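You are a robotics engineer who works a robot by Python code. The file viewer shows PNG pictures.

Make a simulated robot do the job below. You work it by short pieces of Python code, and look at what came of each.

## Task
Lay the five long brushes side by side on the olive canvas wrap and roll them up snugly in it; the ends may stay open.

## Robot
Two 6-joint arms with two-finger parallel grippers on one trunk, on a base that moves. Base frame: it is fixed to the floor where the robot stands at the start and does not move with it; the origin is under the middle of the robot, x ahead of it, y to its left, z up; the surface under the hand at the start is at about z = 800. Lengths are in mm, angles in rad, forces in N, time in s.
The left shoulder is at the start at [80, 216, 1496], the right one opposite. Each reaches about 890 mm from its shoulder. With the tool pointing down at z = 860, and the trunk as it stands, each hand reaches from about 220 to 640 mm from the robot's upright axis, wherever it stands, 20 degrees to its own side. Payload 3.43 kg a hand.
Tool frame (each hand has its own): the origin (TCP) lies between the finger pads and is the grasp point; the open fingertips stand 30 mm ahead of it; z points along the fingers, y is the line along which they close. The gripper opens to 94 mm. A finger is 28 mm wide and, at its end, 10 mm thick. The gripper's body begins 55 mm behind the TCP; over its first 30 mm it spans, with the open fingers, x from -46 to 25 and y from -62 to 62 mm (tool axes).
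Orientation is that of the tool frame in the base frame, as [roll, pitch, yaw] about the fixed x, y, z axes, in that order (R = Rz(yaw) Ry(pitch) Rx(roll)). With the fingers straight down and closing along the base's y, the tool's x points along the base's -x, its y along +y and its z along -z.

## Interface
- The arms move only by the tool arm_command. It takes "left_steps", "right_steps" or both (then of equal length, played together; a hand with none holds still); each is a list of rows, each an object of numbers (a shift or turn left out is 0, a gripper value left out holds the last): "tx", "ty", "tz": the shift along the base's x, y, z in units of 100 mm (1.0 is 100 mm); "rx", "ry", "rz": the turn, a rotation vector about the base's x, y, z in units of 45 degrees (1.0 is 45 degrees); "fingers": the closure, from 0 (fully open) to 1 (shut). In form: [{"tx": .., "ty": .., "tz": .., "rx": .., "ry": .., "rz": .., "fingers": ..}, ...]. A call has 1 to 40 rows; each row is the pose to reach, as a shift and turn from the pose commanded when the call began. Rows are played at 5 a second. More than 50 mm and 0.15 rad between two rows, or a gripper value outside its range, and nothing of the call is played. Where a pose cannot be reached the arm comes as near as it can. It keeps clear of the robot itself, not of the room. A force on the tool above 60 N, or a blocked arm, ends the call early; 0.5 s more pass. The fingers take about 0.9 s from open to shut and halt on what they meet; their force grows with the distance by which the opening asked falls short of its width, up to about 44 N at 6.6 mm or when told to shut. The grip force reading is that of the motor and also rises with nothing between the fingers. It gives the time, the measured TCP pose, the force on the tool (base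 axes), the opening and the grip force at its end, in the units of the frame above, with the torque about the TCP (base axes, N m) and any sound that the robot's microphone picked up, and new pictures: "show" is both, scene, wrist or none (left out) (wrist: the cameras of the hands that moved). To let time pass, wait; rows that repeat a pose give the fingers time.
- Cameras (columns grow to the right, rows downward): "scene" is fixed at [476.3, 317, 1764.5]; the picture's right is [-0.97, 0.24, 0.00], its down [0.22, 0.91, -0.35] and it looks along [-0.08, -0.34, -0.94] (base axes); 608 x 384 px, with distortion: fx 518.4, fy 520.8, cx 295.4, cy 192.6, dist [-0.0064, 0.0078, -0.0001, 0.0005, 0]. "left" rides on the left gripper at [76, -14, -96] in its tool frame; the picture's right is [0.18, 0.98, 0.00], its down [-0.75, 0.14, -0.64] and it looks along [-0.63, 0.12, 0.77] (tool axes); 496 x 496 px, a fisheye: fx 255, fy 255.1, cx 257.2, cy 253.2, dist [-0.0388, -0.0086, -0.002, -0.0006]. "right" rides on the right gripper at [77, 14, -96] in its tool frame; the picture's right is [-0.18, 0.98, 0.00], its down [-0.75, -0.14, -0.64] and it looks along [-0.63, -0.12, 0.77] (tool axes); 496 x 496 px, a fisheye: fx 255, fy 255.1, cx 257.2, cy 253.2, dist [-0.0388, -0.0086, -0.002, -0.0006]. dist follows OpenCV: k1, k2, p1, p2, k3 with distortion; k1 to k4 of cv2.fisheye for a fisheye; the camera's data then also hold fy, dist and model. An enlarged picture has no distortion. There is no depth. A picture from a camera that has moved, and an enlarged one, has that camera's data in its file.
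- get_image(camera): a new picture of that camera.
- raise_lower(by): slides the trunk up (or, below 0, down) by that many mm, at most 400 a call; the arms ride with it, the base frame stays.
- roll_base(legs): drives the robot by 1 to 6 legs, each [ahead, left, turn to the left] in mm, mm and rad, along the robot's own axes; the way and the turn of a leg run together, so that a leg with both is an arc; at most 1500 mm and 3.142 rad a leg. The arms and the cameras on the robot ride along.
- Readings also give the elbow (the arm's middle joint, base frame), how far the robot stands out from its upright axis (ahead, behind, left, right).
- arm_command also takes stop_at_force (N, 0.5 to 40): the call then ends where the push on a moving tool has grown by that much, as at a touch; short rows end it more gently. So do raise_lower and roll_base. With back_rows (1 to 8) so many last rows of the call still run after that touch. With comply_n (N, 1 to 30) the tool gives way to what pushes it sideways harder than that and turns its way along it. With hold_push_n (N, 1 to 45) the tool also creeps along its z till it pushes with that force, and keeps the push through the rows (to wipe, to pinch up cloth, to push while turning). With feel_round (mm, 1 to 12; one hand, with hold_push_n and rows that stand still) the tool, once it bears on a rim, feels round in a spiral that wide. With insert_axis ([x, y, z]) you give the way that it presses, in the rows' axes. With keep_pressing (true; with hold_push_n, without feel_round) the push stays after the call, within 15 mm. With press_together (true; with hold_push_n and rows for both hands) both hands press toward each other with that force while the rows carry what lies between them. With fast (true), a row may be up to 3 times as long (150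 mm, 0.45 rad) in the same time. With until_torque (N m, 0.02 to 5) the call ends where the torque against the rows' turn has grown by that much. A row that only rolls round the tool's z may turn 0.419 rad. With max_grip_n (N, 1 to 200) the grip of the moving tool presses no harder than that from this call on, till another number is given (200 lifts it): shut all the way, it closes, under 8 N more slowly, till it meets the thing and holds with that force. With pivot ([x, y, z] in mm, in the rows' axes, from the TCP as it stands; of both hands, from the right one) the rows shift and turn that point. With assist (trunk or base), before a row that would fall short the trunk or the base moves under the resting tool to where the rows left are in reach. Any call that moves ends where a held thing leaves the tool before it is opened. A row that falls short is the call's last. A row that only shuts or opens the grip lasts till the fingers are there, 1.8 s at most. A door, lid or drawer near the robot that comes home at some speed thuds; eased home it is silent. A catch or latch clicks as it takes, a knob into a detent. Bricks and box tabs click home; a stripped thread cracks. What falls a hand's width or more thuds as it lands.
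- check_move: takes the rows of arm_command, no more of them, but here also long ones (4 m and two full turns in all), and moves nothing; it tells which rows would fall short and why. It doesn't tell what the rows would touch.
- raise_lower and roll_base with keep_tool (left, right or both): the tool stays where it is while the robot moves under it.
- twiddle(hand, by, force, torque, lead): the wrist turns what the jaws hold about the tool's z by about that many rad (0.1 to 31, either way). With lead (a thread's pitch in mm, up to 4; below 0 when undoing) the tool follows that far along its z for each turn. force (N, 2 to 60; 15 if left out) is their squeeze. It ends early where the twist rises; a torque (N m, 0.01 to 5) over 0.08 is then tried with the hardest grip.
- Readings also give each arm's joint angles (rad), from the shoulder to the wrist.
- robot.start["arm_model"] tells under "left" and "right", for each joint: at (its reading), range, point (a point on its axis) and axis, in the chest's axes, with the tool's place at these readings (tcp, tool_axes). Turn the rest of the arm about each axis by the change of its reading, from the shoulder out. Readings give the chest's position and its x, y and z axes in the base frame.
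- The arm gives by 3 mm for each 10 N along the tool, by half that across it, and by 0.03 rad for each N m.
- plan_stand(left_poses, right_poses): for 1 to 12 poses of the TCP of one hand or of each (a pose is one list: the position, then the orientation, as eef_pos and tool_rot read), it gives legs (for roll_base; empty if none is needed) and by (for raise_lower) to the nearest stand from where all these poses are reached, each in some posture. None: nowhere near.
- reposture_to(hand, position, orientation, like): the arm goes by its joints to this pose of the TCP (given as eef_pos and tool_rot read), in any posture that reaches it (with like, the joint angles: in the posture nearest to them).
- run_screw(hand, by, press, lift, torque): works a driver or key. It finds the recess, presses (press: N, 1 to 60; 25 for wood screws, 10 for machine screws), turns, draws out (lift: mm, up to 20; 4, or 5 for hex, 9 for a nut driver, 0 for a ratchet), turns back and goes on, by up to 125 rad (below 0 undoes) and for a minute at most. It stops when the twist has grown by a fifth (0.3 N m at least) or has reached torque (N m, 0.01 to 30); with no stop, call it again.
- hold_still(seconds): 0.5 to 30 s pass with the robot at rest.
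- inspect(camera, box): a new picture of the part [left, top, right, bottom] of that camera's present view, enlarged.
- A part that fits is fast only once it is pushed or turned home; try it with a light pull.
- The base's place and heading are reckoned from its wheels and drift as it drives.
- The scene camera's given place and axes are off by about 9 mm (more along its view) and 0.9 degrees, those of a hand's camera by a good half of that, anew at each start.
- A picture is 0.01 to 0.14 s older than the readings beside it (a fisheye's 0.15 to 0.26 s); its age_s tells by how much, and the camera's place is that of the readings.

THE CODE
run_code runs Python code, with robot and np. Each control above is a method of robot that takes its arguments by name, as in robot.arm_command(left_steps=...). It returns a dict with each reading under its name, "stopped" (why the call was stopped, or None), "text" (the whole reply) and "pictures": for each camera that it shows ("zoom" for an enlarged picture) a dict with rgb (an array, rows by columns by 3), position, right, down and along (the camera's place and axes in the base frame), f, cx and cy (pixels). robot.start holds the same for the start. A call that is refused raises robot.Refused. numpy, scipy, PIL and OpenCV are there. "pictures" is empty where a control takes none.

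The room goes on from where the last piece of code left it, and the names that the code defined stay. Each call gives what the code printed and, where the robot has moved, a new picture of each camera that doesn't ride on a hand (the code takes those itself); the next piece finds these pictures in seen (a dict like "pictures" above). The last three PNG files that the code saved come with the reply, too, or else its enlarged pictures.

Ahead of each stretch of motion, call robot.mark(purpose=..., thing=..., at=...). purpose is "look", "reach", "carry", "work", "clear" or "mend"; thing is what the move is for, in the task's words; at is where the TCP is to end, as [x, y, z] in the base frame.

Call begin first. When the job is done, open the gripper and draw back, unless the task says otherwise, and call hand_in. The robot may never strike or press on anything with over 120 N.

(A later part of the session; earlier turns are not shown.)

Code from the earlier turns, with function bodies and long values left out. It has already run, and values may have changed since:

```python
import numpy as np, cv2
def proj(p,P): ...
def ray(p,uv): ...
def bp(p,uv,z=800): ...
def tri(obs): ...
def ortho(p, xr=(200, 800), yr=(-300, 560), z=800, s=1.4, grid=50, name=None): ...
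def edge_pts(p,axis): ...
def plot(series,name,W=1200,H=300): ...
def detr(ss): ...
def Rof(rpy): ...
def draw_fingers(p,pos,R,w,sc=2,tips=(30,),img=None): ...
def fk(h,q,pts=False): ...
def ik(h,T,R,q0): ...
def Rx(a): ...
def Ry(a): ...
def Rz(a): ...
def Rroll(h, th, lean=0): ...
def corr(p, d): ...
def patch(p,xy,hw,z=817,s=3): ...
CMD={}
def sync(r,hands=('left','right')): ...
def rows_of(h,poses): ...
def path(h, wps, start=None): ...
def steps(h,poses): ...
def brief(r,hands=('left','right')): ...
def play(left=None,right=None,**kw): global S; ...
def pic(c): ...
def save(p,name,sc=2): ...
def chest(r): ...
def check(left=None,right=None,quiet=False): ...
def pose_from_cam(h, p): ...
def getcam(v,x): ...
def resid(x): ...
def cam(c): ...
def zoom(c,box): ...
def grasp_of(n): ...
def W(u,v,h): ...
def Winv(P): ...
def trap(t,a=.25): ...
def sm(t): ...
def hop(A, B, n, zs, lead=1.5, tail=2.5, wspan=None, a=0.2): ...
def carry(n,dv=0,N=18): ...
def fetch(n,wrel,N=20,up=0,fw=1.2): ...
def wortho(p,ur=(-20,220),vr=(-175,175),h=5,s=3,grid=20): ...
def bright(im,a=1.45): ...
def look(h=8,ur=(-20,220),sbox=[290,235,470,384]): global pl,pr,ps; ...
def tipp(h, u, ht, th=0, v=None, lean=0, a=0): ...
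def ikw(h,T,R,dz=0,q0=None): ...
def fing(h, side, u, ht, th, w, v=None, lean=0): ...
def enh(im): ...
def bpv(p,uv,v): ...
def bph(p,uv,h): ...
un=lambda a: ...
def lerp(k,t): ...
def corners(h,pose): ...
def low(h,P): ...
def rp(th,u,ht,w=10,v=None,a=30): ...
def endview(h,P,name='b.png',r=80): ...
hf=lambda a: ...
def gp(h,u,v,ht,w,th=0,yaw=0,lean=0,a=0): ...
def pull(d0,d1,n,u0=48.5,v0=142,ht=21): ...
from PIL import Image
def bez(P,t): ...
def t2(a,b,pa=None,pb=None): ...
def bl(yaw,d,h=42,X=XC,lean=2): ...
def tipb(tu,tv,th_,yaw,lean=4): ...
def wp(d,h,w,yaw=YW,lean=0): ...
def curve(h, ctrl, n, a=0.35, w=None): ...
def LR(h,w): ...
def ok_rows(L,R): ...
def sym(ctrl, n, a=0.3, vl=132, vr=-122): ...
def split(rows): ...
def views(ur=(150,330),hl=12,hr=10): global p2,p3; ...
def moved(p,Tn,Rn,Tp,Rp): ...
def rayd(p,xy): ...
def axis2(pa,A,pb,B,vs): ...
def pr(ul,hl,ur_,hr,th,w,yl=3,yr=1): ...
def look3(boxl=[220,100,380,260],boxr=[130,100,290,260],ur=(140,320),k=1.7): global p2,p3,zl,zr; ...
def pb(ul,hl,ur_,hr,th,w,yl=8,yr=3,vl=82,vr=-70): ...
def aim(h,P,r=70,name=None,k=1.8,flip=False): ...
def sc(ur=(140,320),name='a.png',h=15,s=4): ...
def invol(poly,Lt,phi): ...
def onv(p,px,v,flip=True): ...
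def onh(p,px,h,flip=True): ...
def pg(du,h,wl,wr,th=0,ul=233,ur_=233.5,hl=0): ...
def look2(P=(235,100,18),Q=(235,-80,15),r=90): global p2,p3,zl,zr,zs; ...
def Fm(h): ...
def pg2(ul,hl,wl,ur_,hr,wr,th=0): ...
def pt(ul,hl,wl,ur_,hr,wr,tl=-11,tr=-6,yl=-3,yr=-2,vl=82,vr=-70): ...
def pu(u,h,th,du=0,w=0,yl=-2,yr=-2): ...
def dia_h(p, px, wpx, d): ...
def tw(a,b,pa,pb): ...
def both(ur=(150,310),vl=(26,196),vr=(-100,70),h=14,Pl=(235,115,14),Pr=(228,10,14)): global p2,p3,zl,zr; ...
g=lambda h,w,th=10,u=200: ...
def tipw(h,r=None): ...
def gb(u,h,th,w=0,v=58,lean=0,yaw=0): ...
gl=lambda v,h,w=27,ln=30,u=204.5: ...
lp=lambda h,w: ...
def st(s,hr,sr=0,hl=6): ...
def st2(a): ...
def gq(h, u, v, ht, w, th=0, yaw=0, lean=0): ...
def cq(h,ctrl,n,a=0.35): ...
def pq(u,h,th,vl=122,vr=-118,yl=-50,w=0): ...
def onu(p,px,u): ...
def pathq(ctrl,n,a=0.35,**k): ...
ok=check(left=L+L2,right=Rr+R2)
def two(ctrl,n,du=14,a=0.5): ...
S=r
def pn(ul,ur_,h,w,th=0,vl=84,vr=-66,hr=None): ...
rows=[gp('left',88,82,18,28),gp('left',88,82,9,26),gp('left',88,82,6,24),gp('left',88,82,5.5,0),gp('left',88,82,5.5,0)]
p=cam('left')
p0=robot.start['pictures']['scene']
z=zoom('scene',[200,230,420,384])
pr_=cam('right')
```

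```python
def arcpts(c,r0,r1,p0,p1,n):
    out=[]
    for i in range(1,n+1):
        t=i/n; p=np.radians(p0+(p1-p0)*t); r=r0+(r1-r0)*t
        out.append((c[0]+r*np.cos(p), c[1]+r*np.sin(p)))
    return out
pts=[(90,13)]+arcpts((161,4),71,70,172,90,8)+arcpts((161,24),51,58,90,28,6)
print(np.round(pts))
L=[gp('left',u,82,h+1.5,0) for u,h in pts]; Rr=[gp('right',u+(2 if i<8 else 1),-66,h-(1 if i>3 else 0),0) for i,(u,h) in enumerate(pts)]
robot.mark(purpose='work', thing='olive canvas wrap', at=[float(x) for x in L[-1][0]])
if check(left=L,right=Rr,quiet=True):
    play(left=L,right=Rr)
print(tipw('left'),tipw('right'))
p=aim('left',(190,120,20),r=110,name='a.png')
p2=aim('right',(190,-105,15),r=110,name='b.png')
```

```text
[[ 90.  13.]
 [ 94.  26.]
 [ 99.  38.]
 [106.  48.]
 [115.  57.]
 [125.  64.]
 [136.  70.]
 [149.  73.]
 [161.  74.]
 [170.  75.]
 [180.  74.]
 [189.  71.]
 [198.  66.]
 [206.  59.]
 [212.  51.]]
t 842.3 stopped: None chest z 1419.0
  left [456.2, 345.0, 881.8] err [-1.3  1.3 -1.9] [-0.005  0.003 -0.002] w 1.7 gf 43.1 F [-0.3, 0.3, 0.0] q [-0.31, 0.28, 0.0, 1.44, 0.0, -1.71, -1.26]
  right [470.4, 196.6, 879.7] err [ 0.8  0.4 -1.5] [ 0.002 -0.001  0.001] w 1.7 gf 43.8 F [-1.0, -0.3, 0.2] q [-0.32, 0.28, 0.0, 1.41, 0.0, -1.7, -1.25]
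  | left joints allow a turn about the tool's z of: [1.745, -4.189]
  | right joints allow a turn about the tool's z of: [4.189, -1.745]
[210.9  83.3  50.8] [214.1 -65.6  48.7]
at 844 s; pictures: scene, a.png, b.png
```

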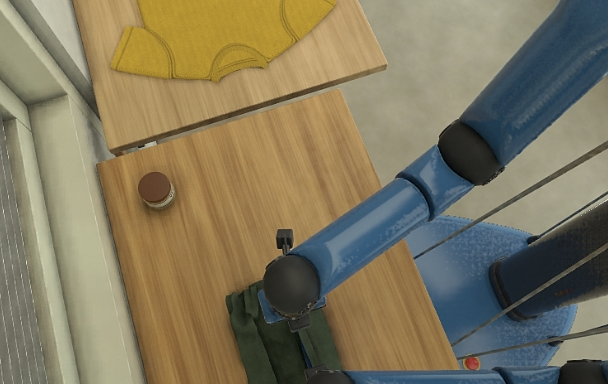

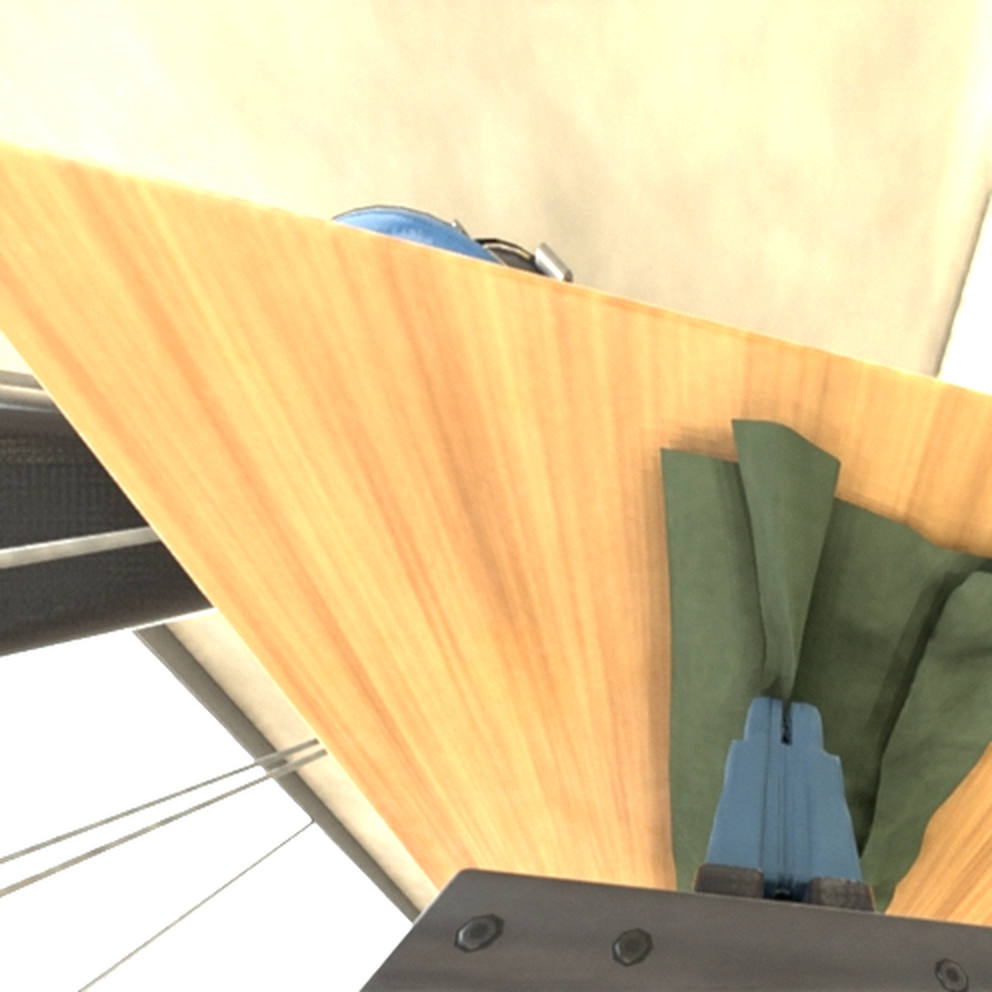

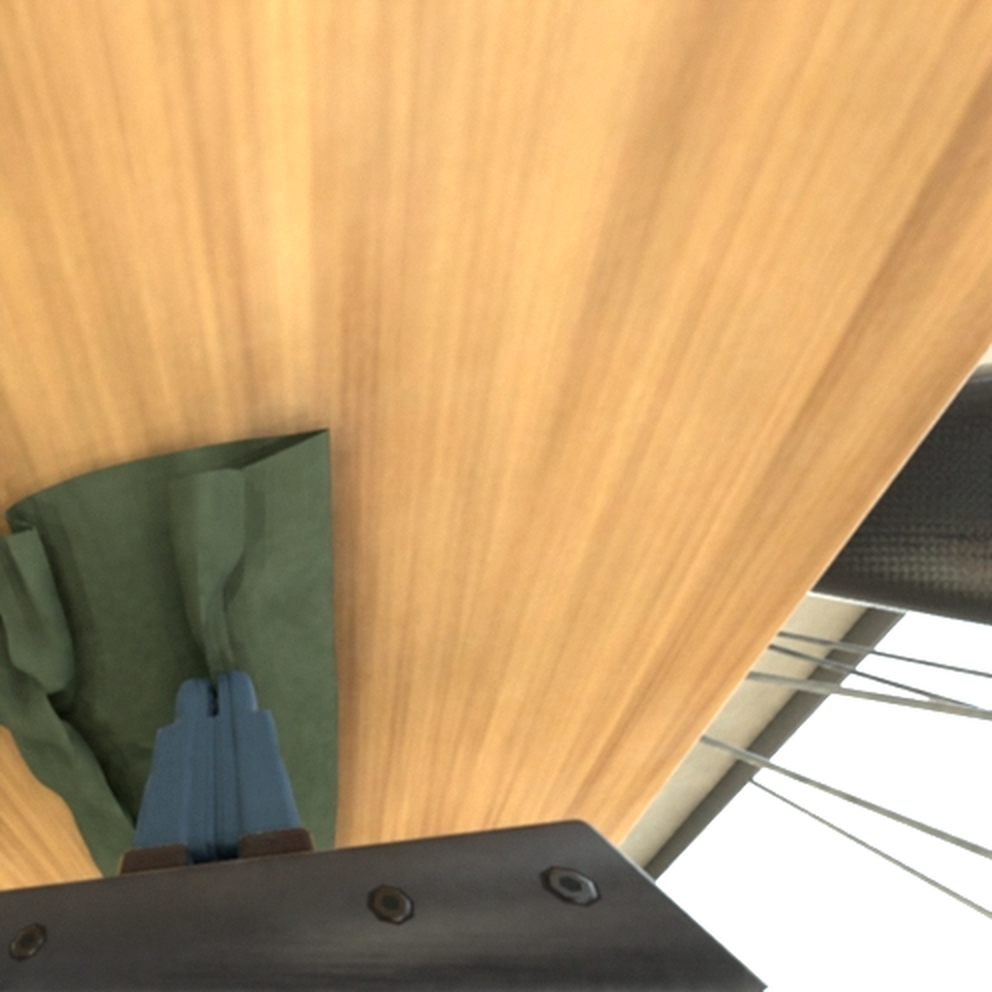

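```python
def o2(ur=(120,330),vl=(40,180),vr=(-165,-25),h=12,s=4,Pl=(205,115,14),Pr=(205,-100,14),r=90,name='a.png'):
    pl=aim('left',Pl,r=r); pr_=aim('right',Pr,r=r)
    A=wortho(pl,ur=ur,vr=vl,h=h,s=s); B=wortho(pr_,ur=ur,vr=vr,h=h,s=s)
    Image.fromarray(np.hstack([A,B])).save(name)
    return pl,pr_
pl,pr_=o2()
p=aim('left',(195,135,25),r=50,name='b.png')
p2=aim('right',(195,-115,20),r=50,name='c.png')
```

```text
at 844 s; pictures: a.png, b.png, c.png
```

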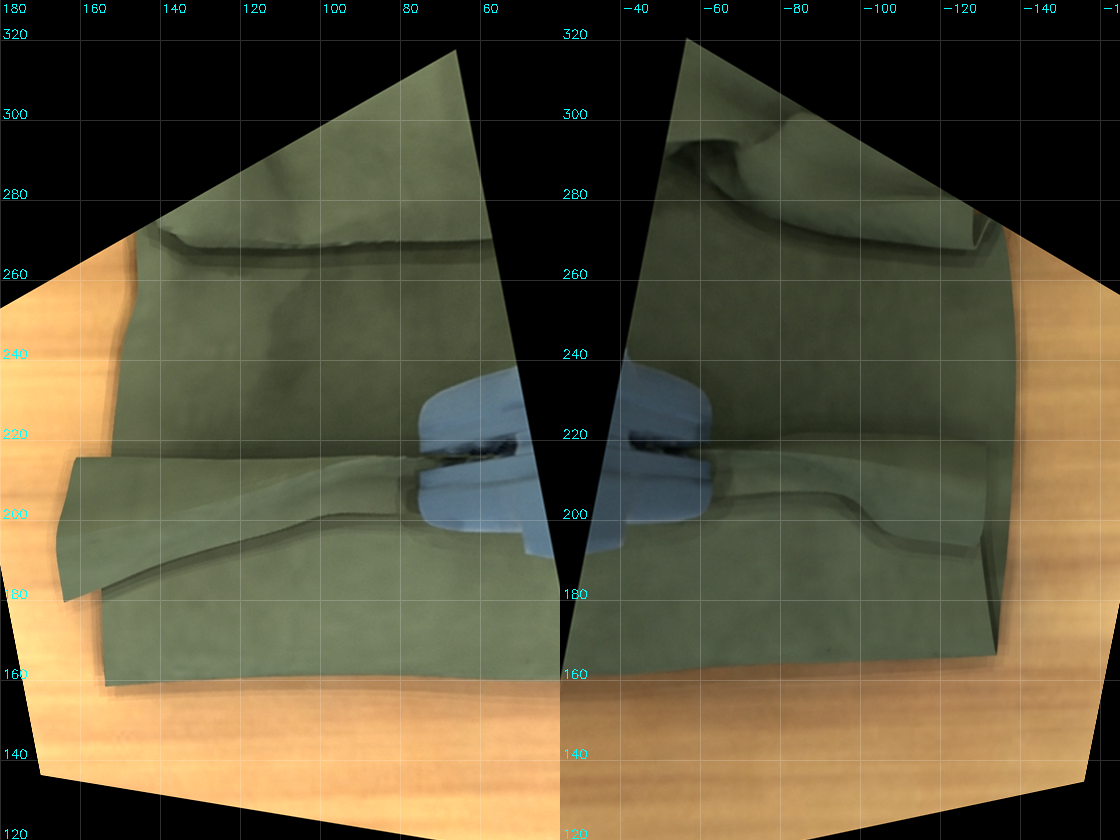

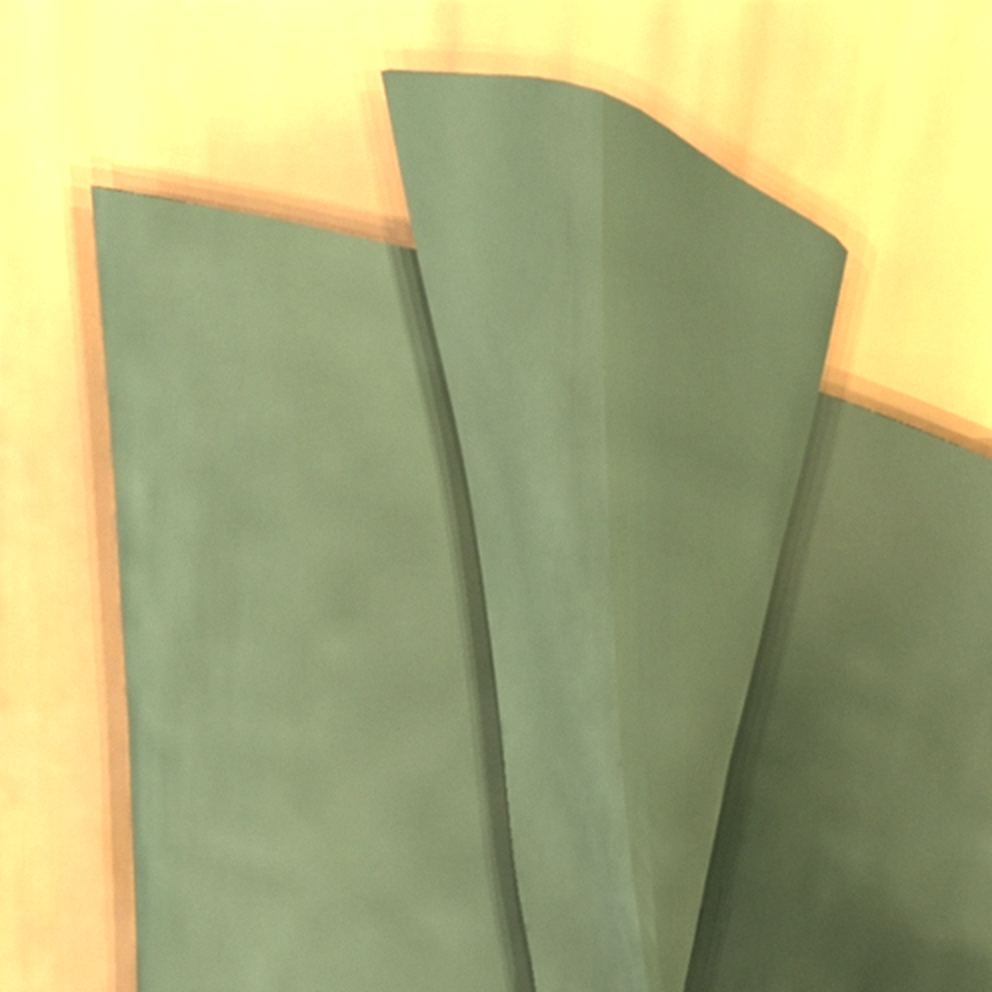

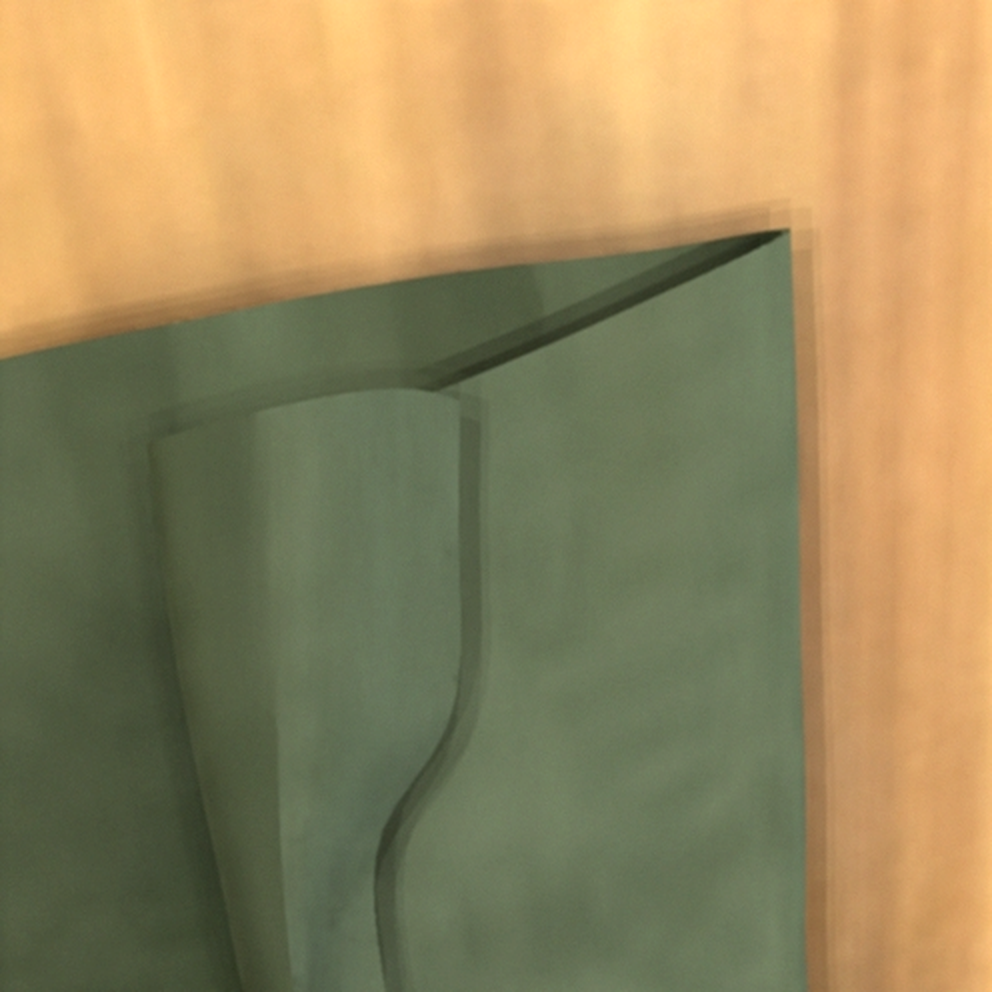

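```python
pts=[(218,49),(224,45),(229,39),(233,32),(235,25),(236,19)]
L=[gp('left',u,82,h+2,0) for u,h in pts]; Rr=[gp('right',u+1,-66,h-1,0) for i,(u,h) in enumerate(pts)]
robot.mark(purpose='work', thing='olive canvas wrap', at=[float(x) for x in L[-1][0]])
if check(left=L,right=Rr,quiet=True):
    play(left=L,right=Rr)
print(tipw('left'),tipw('right'))
pl,pr_=o2(r=110)
p=aim('left',(205,135,20),r=70,name='b.png')
p2=aim('right',(205,-115,15),r=70,name='c.png')
```

```text
t 845.8 stopped: None chest z 1419.5
  left [479.4, 345.4, 850.5] err [-1.8 -0.1 -1.5] [-0.005  0.003 -0.002] w 1.7 gf 43.7 F [0.7, -0.4, -0.3] q [-0.29, 0.35, 0.0, 1.23, 0.0, -1.58, -1.28]
  right [493.1, 198.3, 849.3] err [-0.2  0.3  0.3] [ 0.002 -0.003  0.001] w 1.7 gf 43.4 F [0.2, -0.9, -0.2] q [-0.3, 0.36, 0.0, 1.2, 0.0, -1.56, -1.27]
  | left joints allow a turn about the tool's z of: [1.745, -4.189]
  | right joints allow a turn about the tool's z of: [4.189, -1.745]
[234.1  81.9  19.5] [237.  -65.6  18.3]
at 846 s; pictures: scene, a.png, b.png, c.png
```

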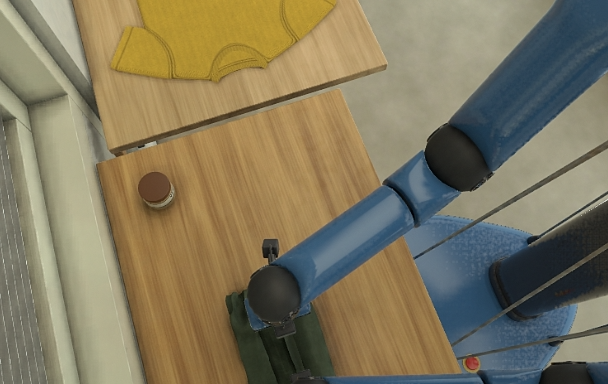

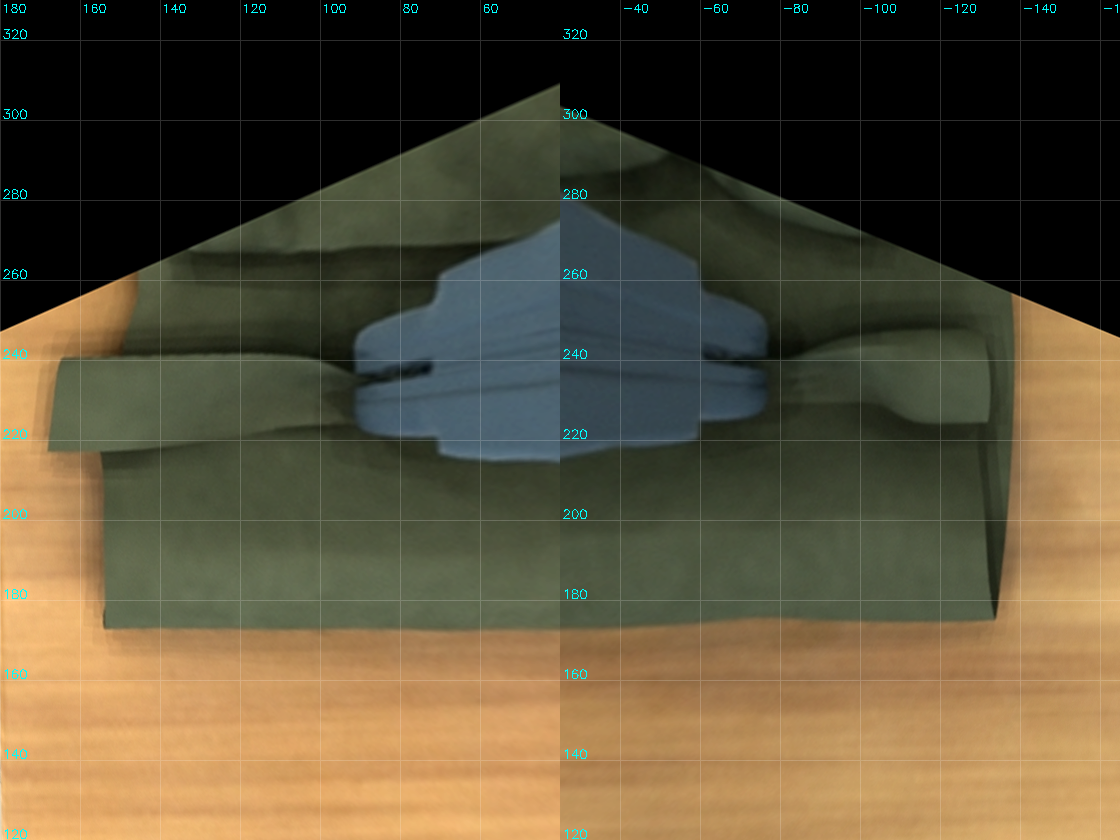

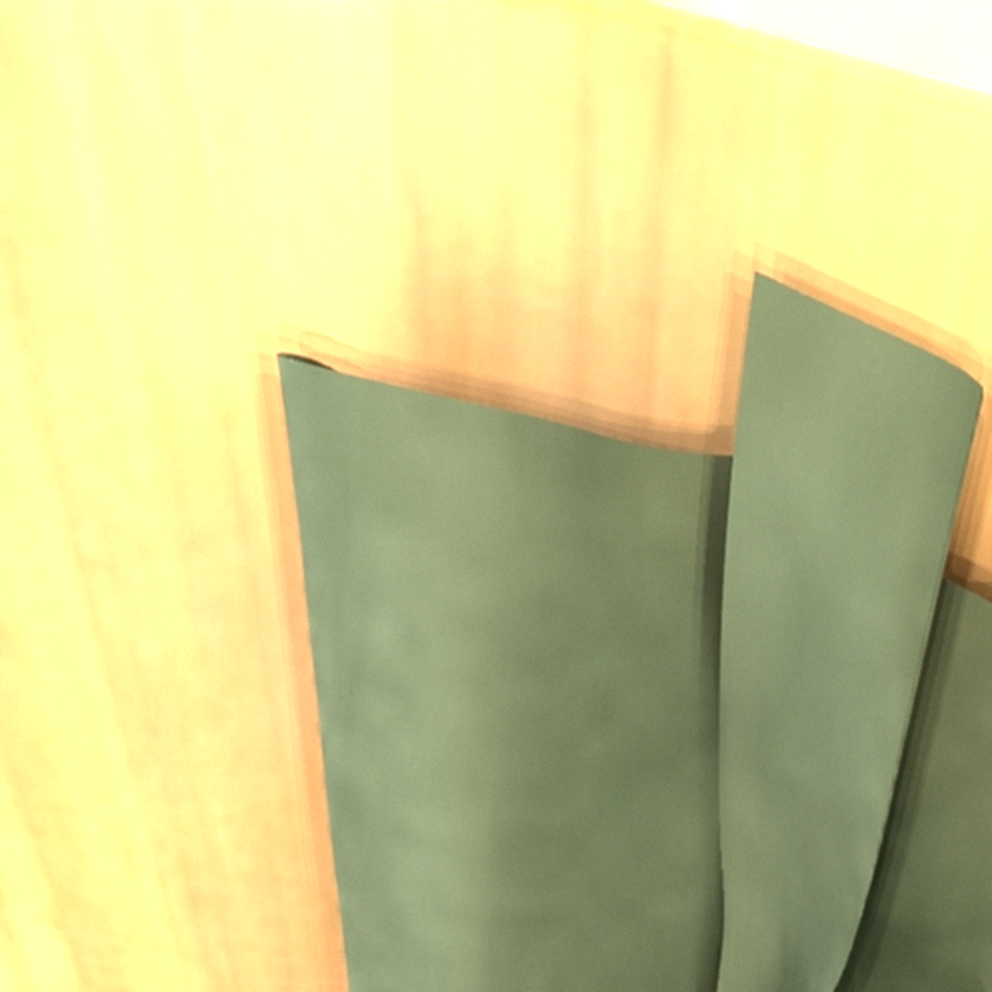

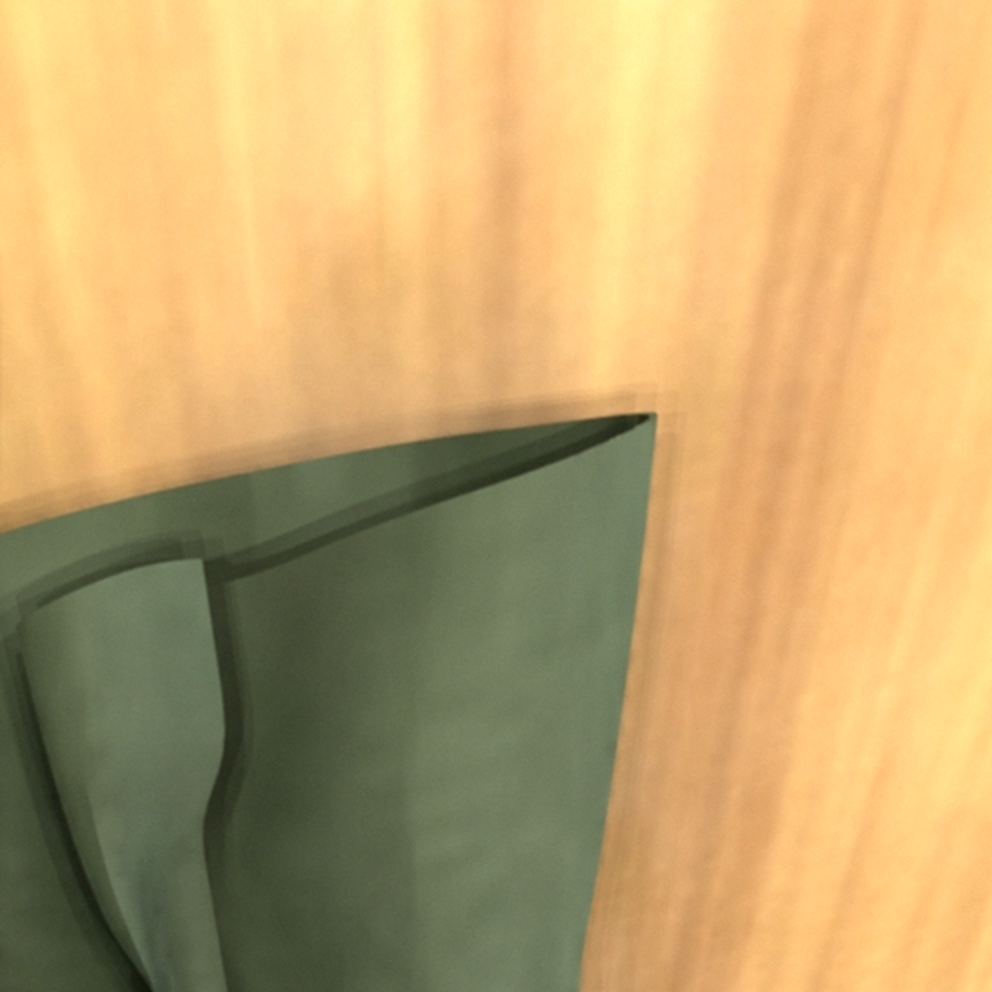

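```python
def sv(h,ue,he,w,th,v=None):
    v=(82 if h=='left' else -66) if v is None else v
    a=np.radians(-th)
    return gp(h,ue+w/2*np.cos(a),v,he+w/2*np.sin(a),w,th=th)
robot.mark(purpose='clear', thing='olive canvas wrap', at=[float(x) for x in gp('left',243,82,45,12)[0]])
L=[gp('left',236,82,15,0),gp('left',236,82,13,0),gp('left',239,82,13,10),gp('left',241,82,15,12),gp('left',243,82,26,12),gp('left',242,82,44,14)]
Rr=[gp('right',237,-66,12,0),gp('right',237,-66,10.5,0),gp('right',240,-66,10.5,10),gp('right',242,-66,13,12),gp('right',244,-66,24,12),gp('right',243,-66,42,14)]
pts=[(226,54,24,-7),(208,57,36,-14),(188,54,48,-21),(168,46,58,-28),(152,34,66,-33),(146,22,70,-35)]
L2=[sv('left',*p) for p in pts]; R2=[sv('right',*p) for p in pts]
print([low('left',p) for p in L2])
ok=check(left=L+L2,right=Rr+R2,quiet=True)
print(ok)
if ok:
    play(left=L,right=Rr)
    pl,pr_=o2(r=120,name='a.png')
    robot.mark(purpose='reach', thing='olive canvas wrap', at=[float(x) for x in L2[-1][0]])
    play(left=L2,right=R2)
    p=aim('left',(195,110,15),r=110,name='b.png')
    p2=aim('right',(195,-90,15),r=110,name='c.png')
```

```text
Traceback (most recent call last):
  File "code276", line 10, in <module>
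    print([low('left',p) for p in L2])
           ~~~^^^^^^^^^^
  File "code51", line 15, in low
    def low(h,P): return [round(float(corners(h,p)[:,2].min()),1) for p in P]
                                      ~~~~~~~^^^^^
  File "code51", line 14, in corners
    return Winv(T+c@R.T)
                  ~^~~~
ValueError: matmul: Input operand 1 does not have enough dimensions (has 0, gufunc core with signature (n?,k),(k,m?)->(n?,m?) requires 1)
at 846 s; pictures: none, as the robot has not moved
```

```python
print(low('left',L2),low('right',R2))
ok=check(left=L+L2,right=Rr+R2,quiet=True)
print(ok)
if ok:
    play(left=L,right=Rr)
    pl,pr_=o2(r=120,name='a.png')
    robot.mark(purpose='reach', thing='olive canvas wrap', at=[float(x) for x in L2[-1][0]])
    play(left=L2,right=R2)
    p=aim('left',(195,110,15),r=110,name='b.png')
    p2=aim('right',(195,-90,15),r=110,name='c.png')
```

```text
[53.1, 55.3, 51.5, 42.7, 30.2, 18.0] [53.1, 55.3, 51.5, 42.7, 30.2, 18.0]
True
t 848.0 stopped: None chest z 1419.5
  left [487.7, 346.4, 871.6] err [ 0.5  0.5 -3.4] [-0.004  0.003 -0.002] w 14.4 gf 0.0 F [0.0, -0.6, -0.2] q [-0.29, 0.36, 0.0, 1.27, 0.0, -1.64, -1.28]
  right [498.8, 198.1, 871.7] err [-0.5 -0.3 -1.3] [ 0.002 -0.001  0.001] w 16.6 gf 0.1 F [-0.1, -0.3, 0.2] q [-0.3, 0.37, 0.0, 1.27, 0.0, -1.63, -1.27]
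  | left joints allow a turn about the tool's z of: [1.571, -4.189]
  | right joints allow a turn about the tool's z of: [4.189, -1.745]
t 850.0 stopped: None chest z 1419.8
  left [400.7, 338.9, 866.0] err [-2.2 -0.7 -1.6] [-0.007  0.003  0.   ] w 70.5 gf 0.1 F [-0.6, -0.1, 0.9] q [-0.49, -0.17, 0.0, 1.8, -0.3, -1.09, -1.02]
  right [414.5, 192.7, 867.0] err [ 0.5  0.7 -0.6] [ 0.    -0.004 -0.002] w 70.1 gf 0.0 F [-0.2, 0.2, 0.0] q [-0.51, -0.16, 0.0, 1.78, -0.32, -1.09, -0.99]
  | left joints allow a turn about the tool's z of: [1.92, -4.014]
  | right joints allow a turn about the tool's z of: [4.014, -1.92]
at 850 s; pictures: scene, a.png, b.png, c.png
```

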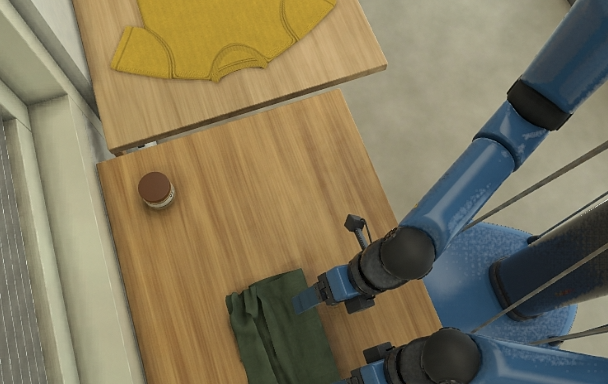

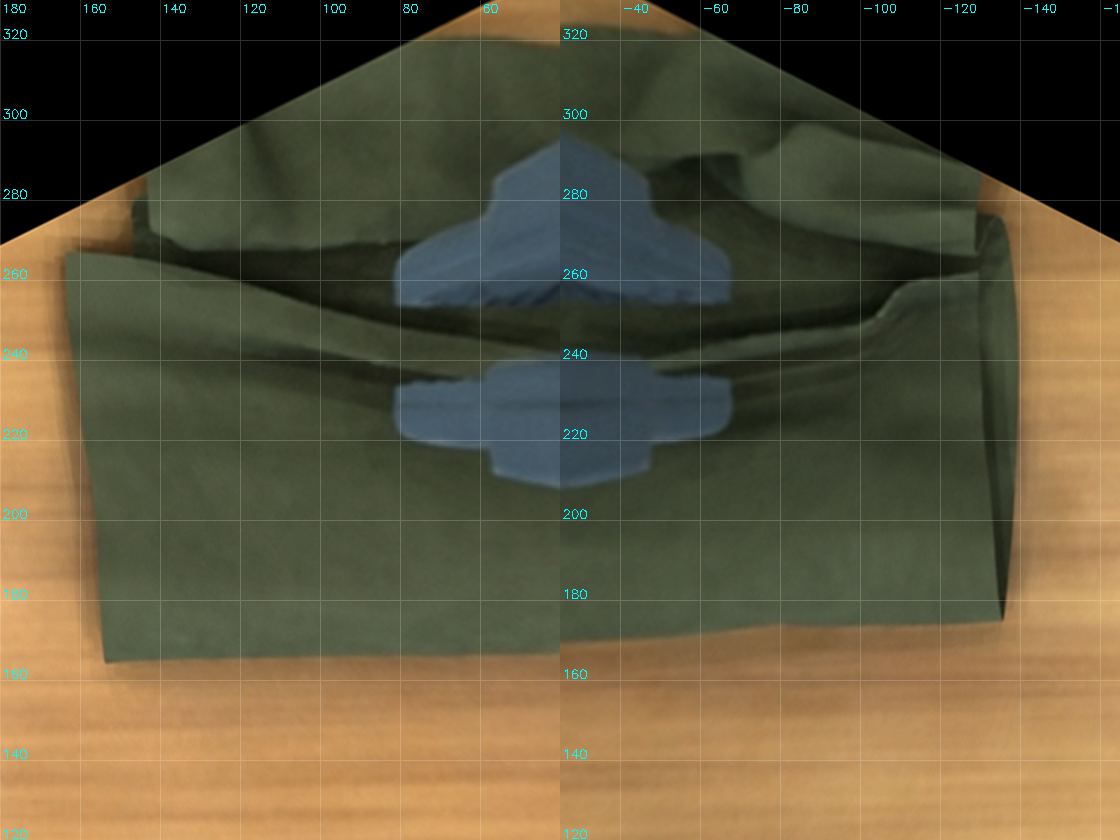

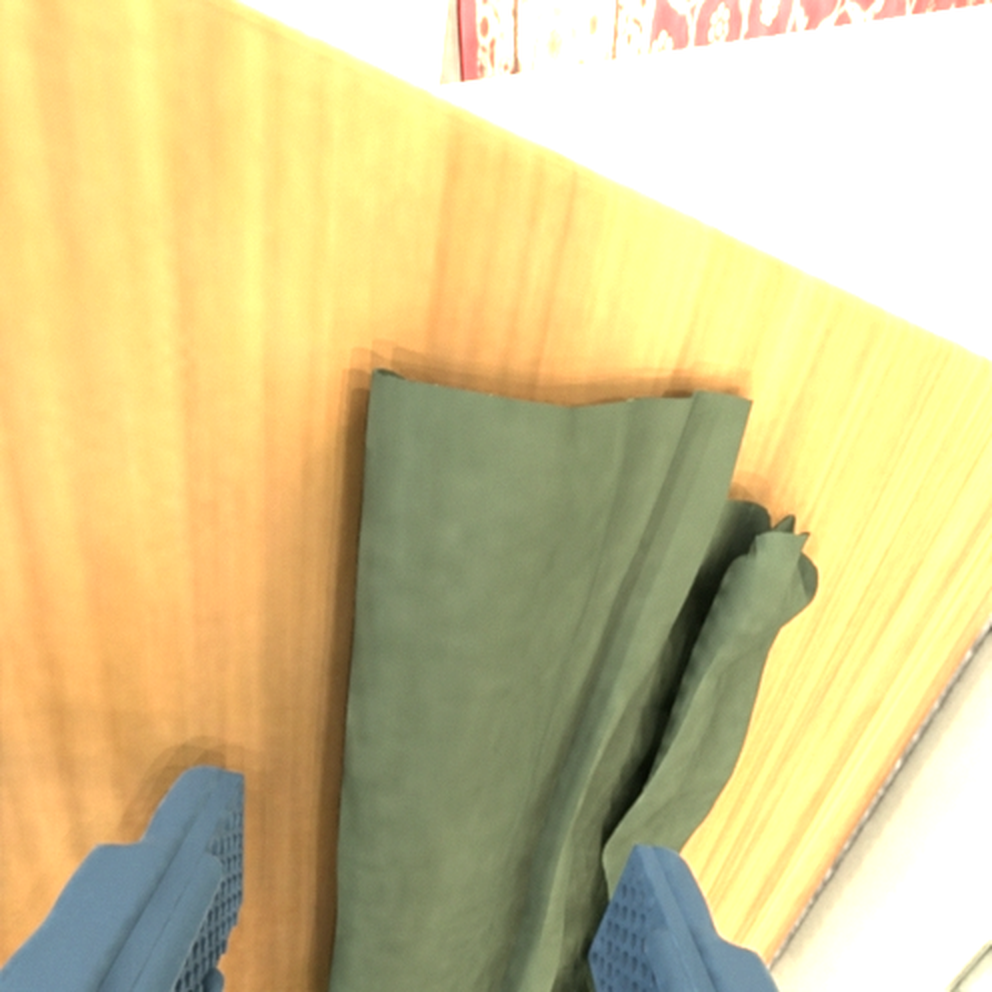

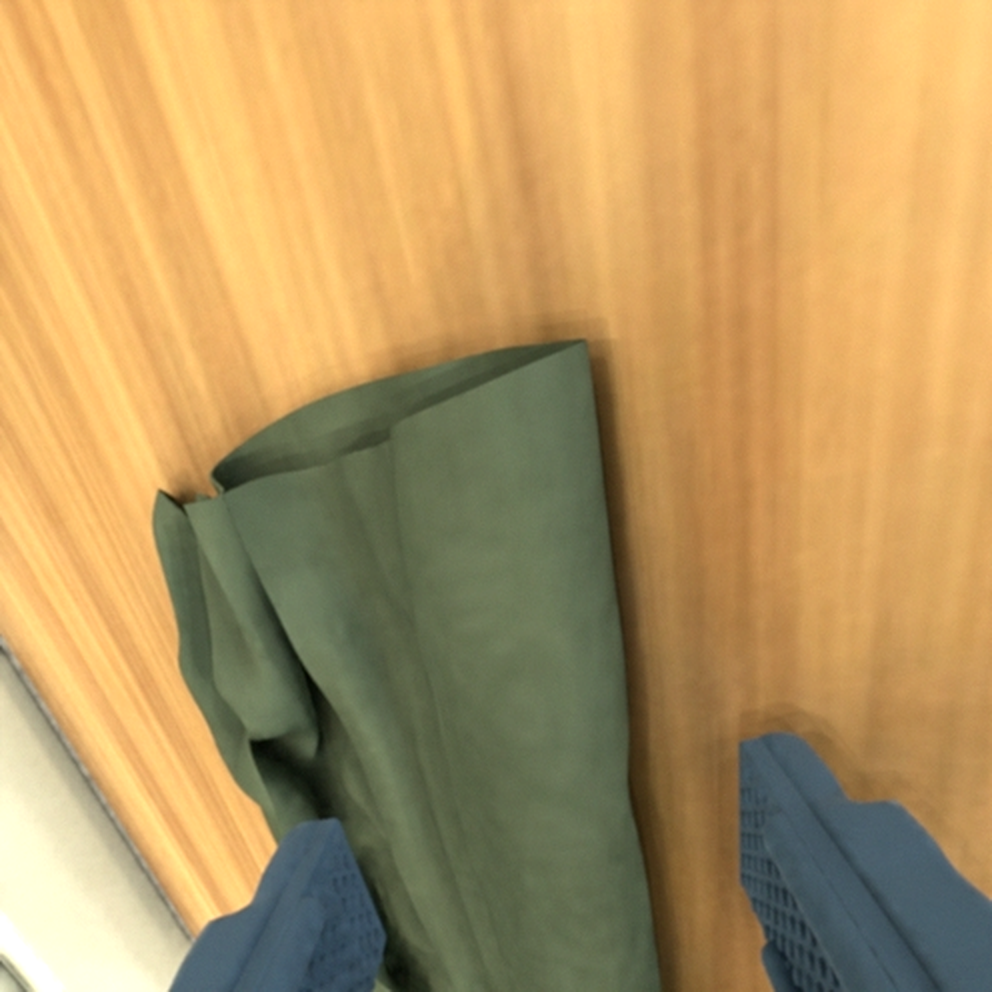

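```python
pl,pr_=o2(ur=(130,300),h=5,r=130,name='a.png')
print(tipw('left'),tipw('right'))
def edge(h):
    t=np.array(tipw(h)); w=S[h+'_gripper_width'] if (h+'_gripper_width') in S else None
    return t,w
print([k for k in S.keys()])
print(np.round(corners('left',CMD['left']),1))
```

```text
[172.4  81.3  40.4] [175.3 -65.4  41.5]
['stopped', 'text', 'time_s', 'left_eef_pos', 'left_tool_rot', 'left_wrist_force', 'left_ft_torque', 'left_grip_width', 'left_grip_force', 'left_joint angles', 'left_elbow', 'right_eef_pos', 'right_tool_rot', 'right_wrist_force', 'right_ft_torque', 'right_grip_width', 'right_grip_force', 'right_joint angles', 'right_elbow', "left joints allow a turn about the tool's z of", "right joints allow a turn about the tool's z of", 'trunk travel left (down, up)', 'robot x, y, heading', 'stands out', 'chest position', 'chest axes', 'pictures']
[[146.   68.   22. ]
 [140.3  68.   18. ]
 [134.1  68.   19.8]
 [119.8  68.   28.1]
 [203.3  68.   62.2]
 [209.1  68.   66.2]
 [209.5  68.   72.6]
 [206.6  68.   88.9]
 [146.   96.   22. ]
 [140.3  96.   18. ]
 [134.1  96.   19.8]
 [119.8  96.   28.1]
 [203.3  96.   62.2]
 [209.1  96.   66.2]
 [209.5  96.   72.6]
 [206.6  96.   88.9]
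 [ 75.1  36.   76.1]
 [176.7  36.  147.3]
 [ 75.1 107.   76.1]
 [176.7 107.  147.3]]
at 850 s; pictures: a.png
```

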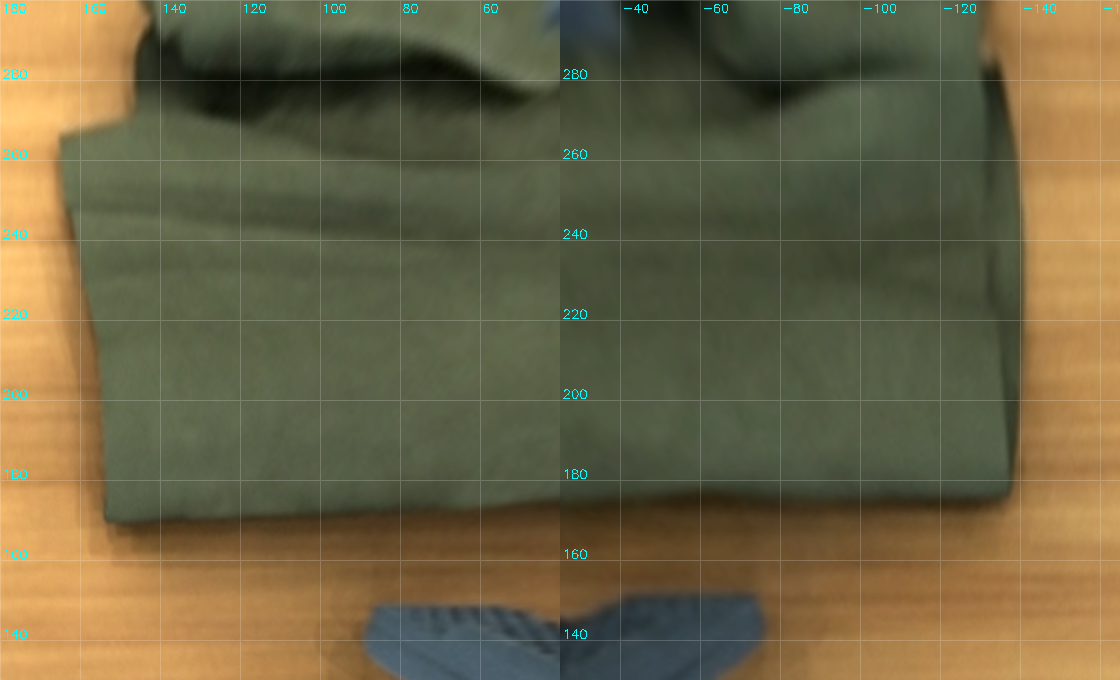

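```python
def st2(pts,dl=(2,1.5),dr=(-0.5,0.5),du=0,vl=None,vr=None):
    L=[sv('left',u+dl[0],h+dl[1],w,th,vl) for u,h,w,th in pts]
    R_=[sv('right',u+dr[0]+du,h+dr[1],w,th,vr) for u,h,w,th in pts]
    return L,R_
pts=[(152,13,76,-35),(159,7,82,-35),(165,5.5,86,-35),(170,5.5,86,-35),(175,6,86,-35),(180,9,86,-37),(184,14,86,-40),(188,19,86,-43)]
L,Rr=st2(pts,du=4)
print(low('left',L))
robot.mark(purpose='work', thing='olive canvas wrap', at=[float(x) for x in L[-1][0]])
if check(left=L,right=Rr,quiet=True):
    play(left=L,right=Rr)
    p=aim('left',(205,110,15),r=100,name='b.png')
    p2=aim('right',(205,-90,15),r=100,name='c.png')
```

```text
[10.5, 4.5, 3.0, 3.0, 3.5, 6.3, 11.0, 15.7]
t 852.4 stopped: None chest z 1419.0
  left [446.1, 342.6, 871.2] err [-0.2 -0.2 -1.6] [-0.006  0.002  0.001] w 85.3 gf 0.3 F [-1.1, 0.1, 0.4] q [-0.46, -0.11, 0.0, 1.7, -0.38, -0.92, -0.98]
  right [459.0, 196.0, 872.3] err [0.1 0.6 0.5] [-0.001 -0.003 -0.   ] w 86.0 gf 0.2 F [0.5, 0.6, 0.3] q [-0.47, -0.1, 0.0, 1.69, -0.4, -0.93, -0.97]
  | left joints allow a turn about the tool's z of: [1.92, -4.014]
  | right joints allow a turn about the tool's z of: [3.84, -1.92]
at 853 s; pictures: scene, b.png, c.png
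```

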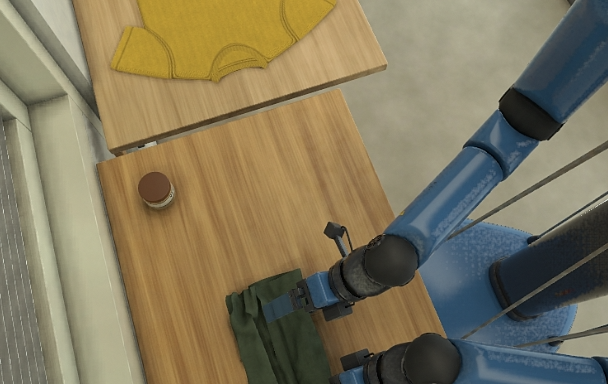

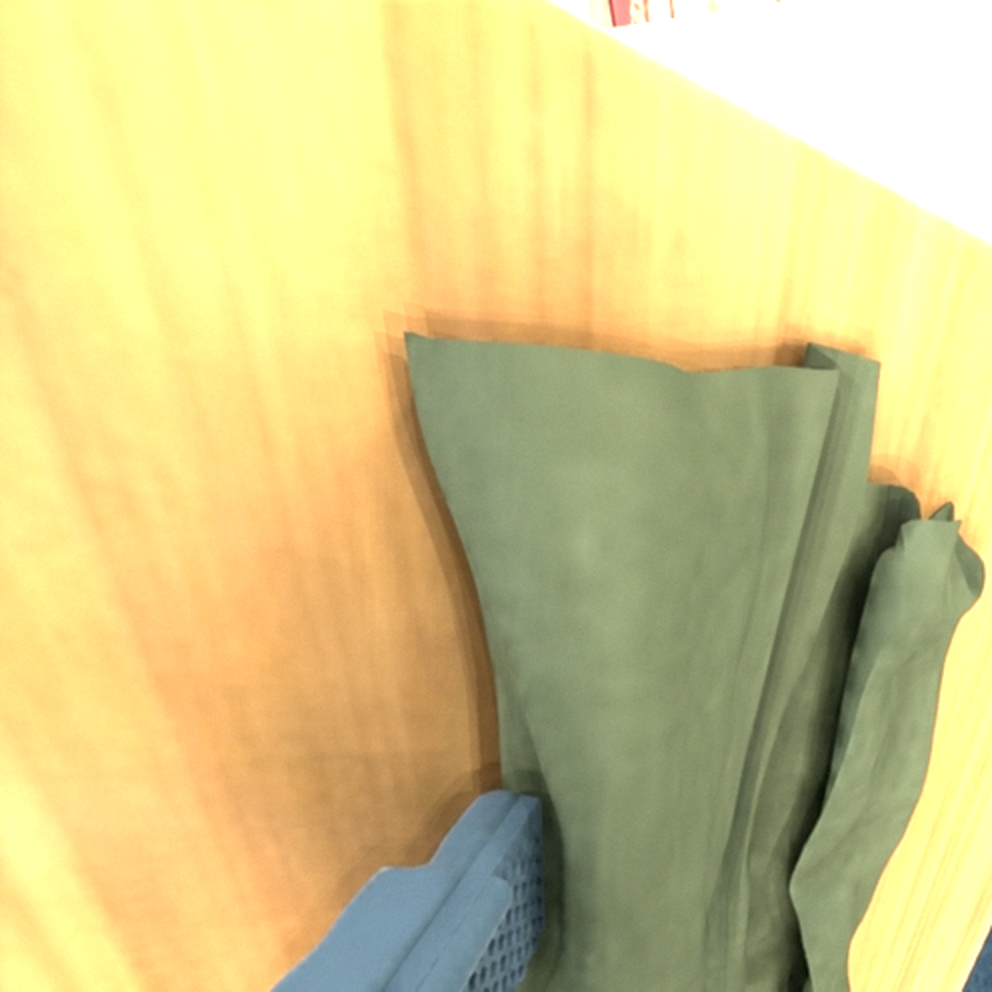

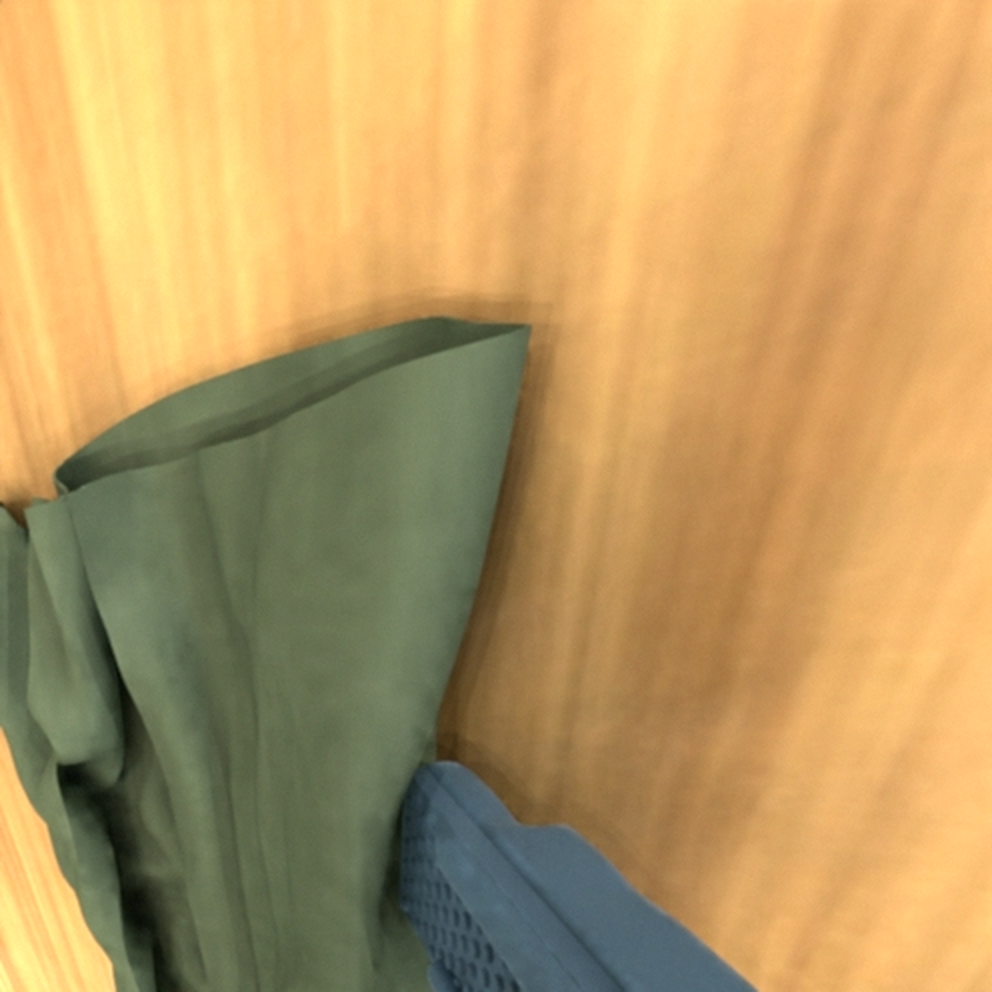

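```python
pl,pr_=o2(ur=(130,300),h=10,r=130,name='a.png')
z=zoom('scene',[200,230,420,384])
Image.fromarray(bright(wortho(z,ur=(120,340),vr=(-160,80),h=12,s=4))).save('b.png')
```

```text
at 857 s; pictures: a.png, b.png
```

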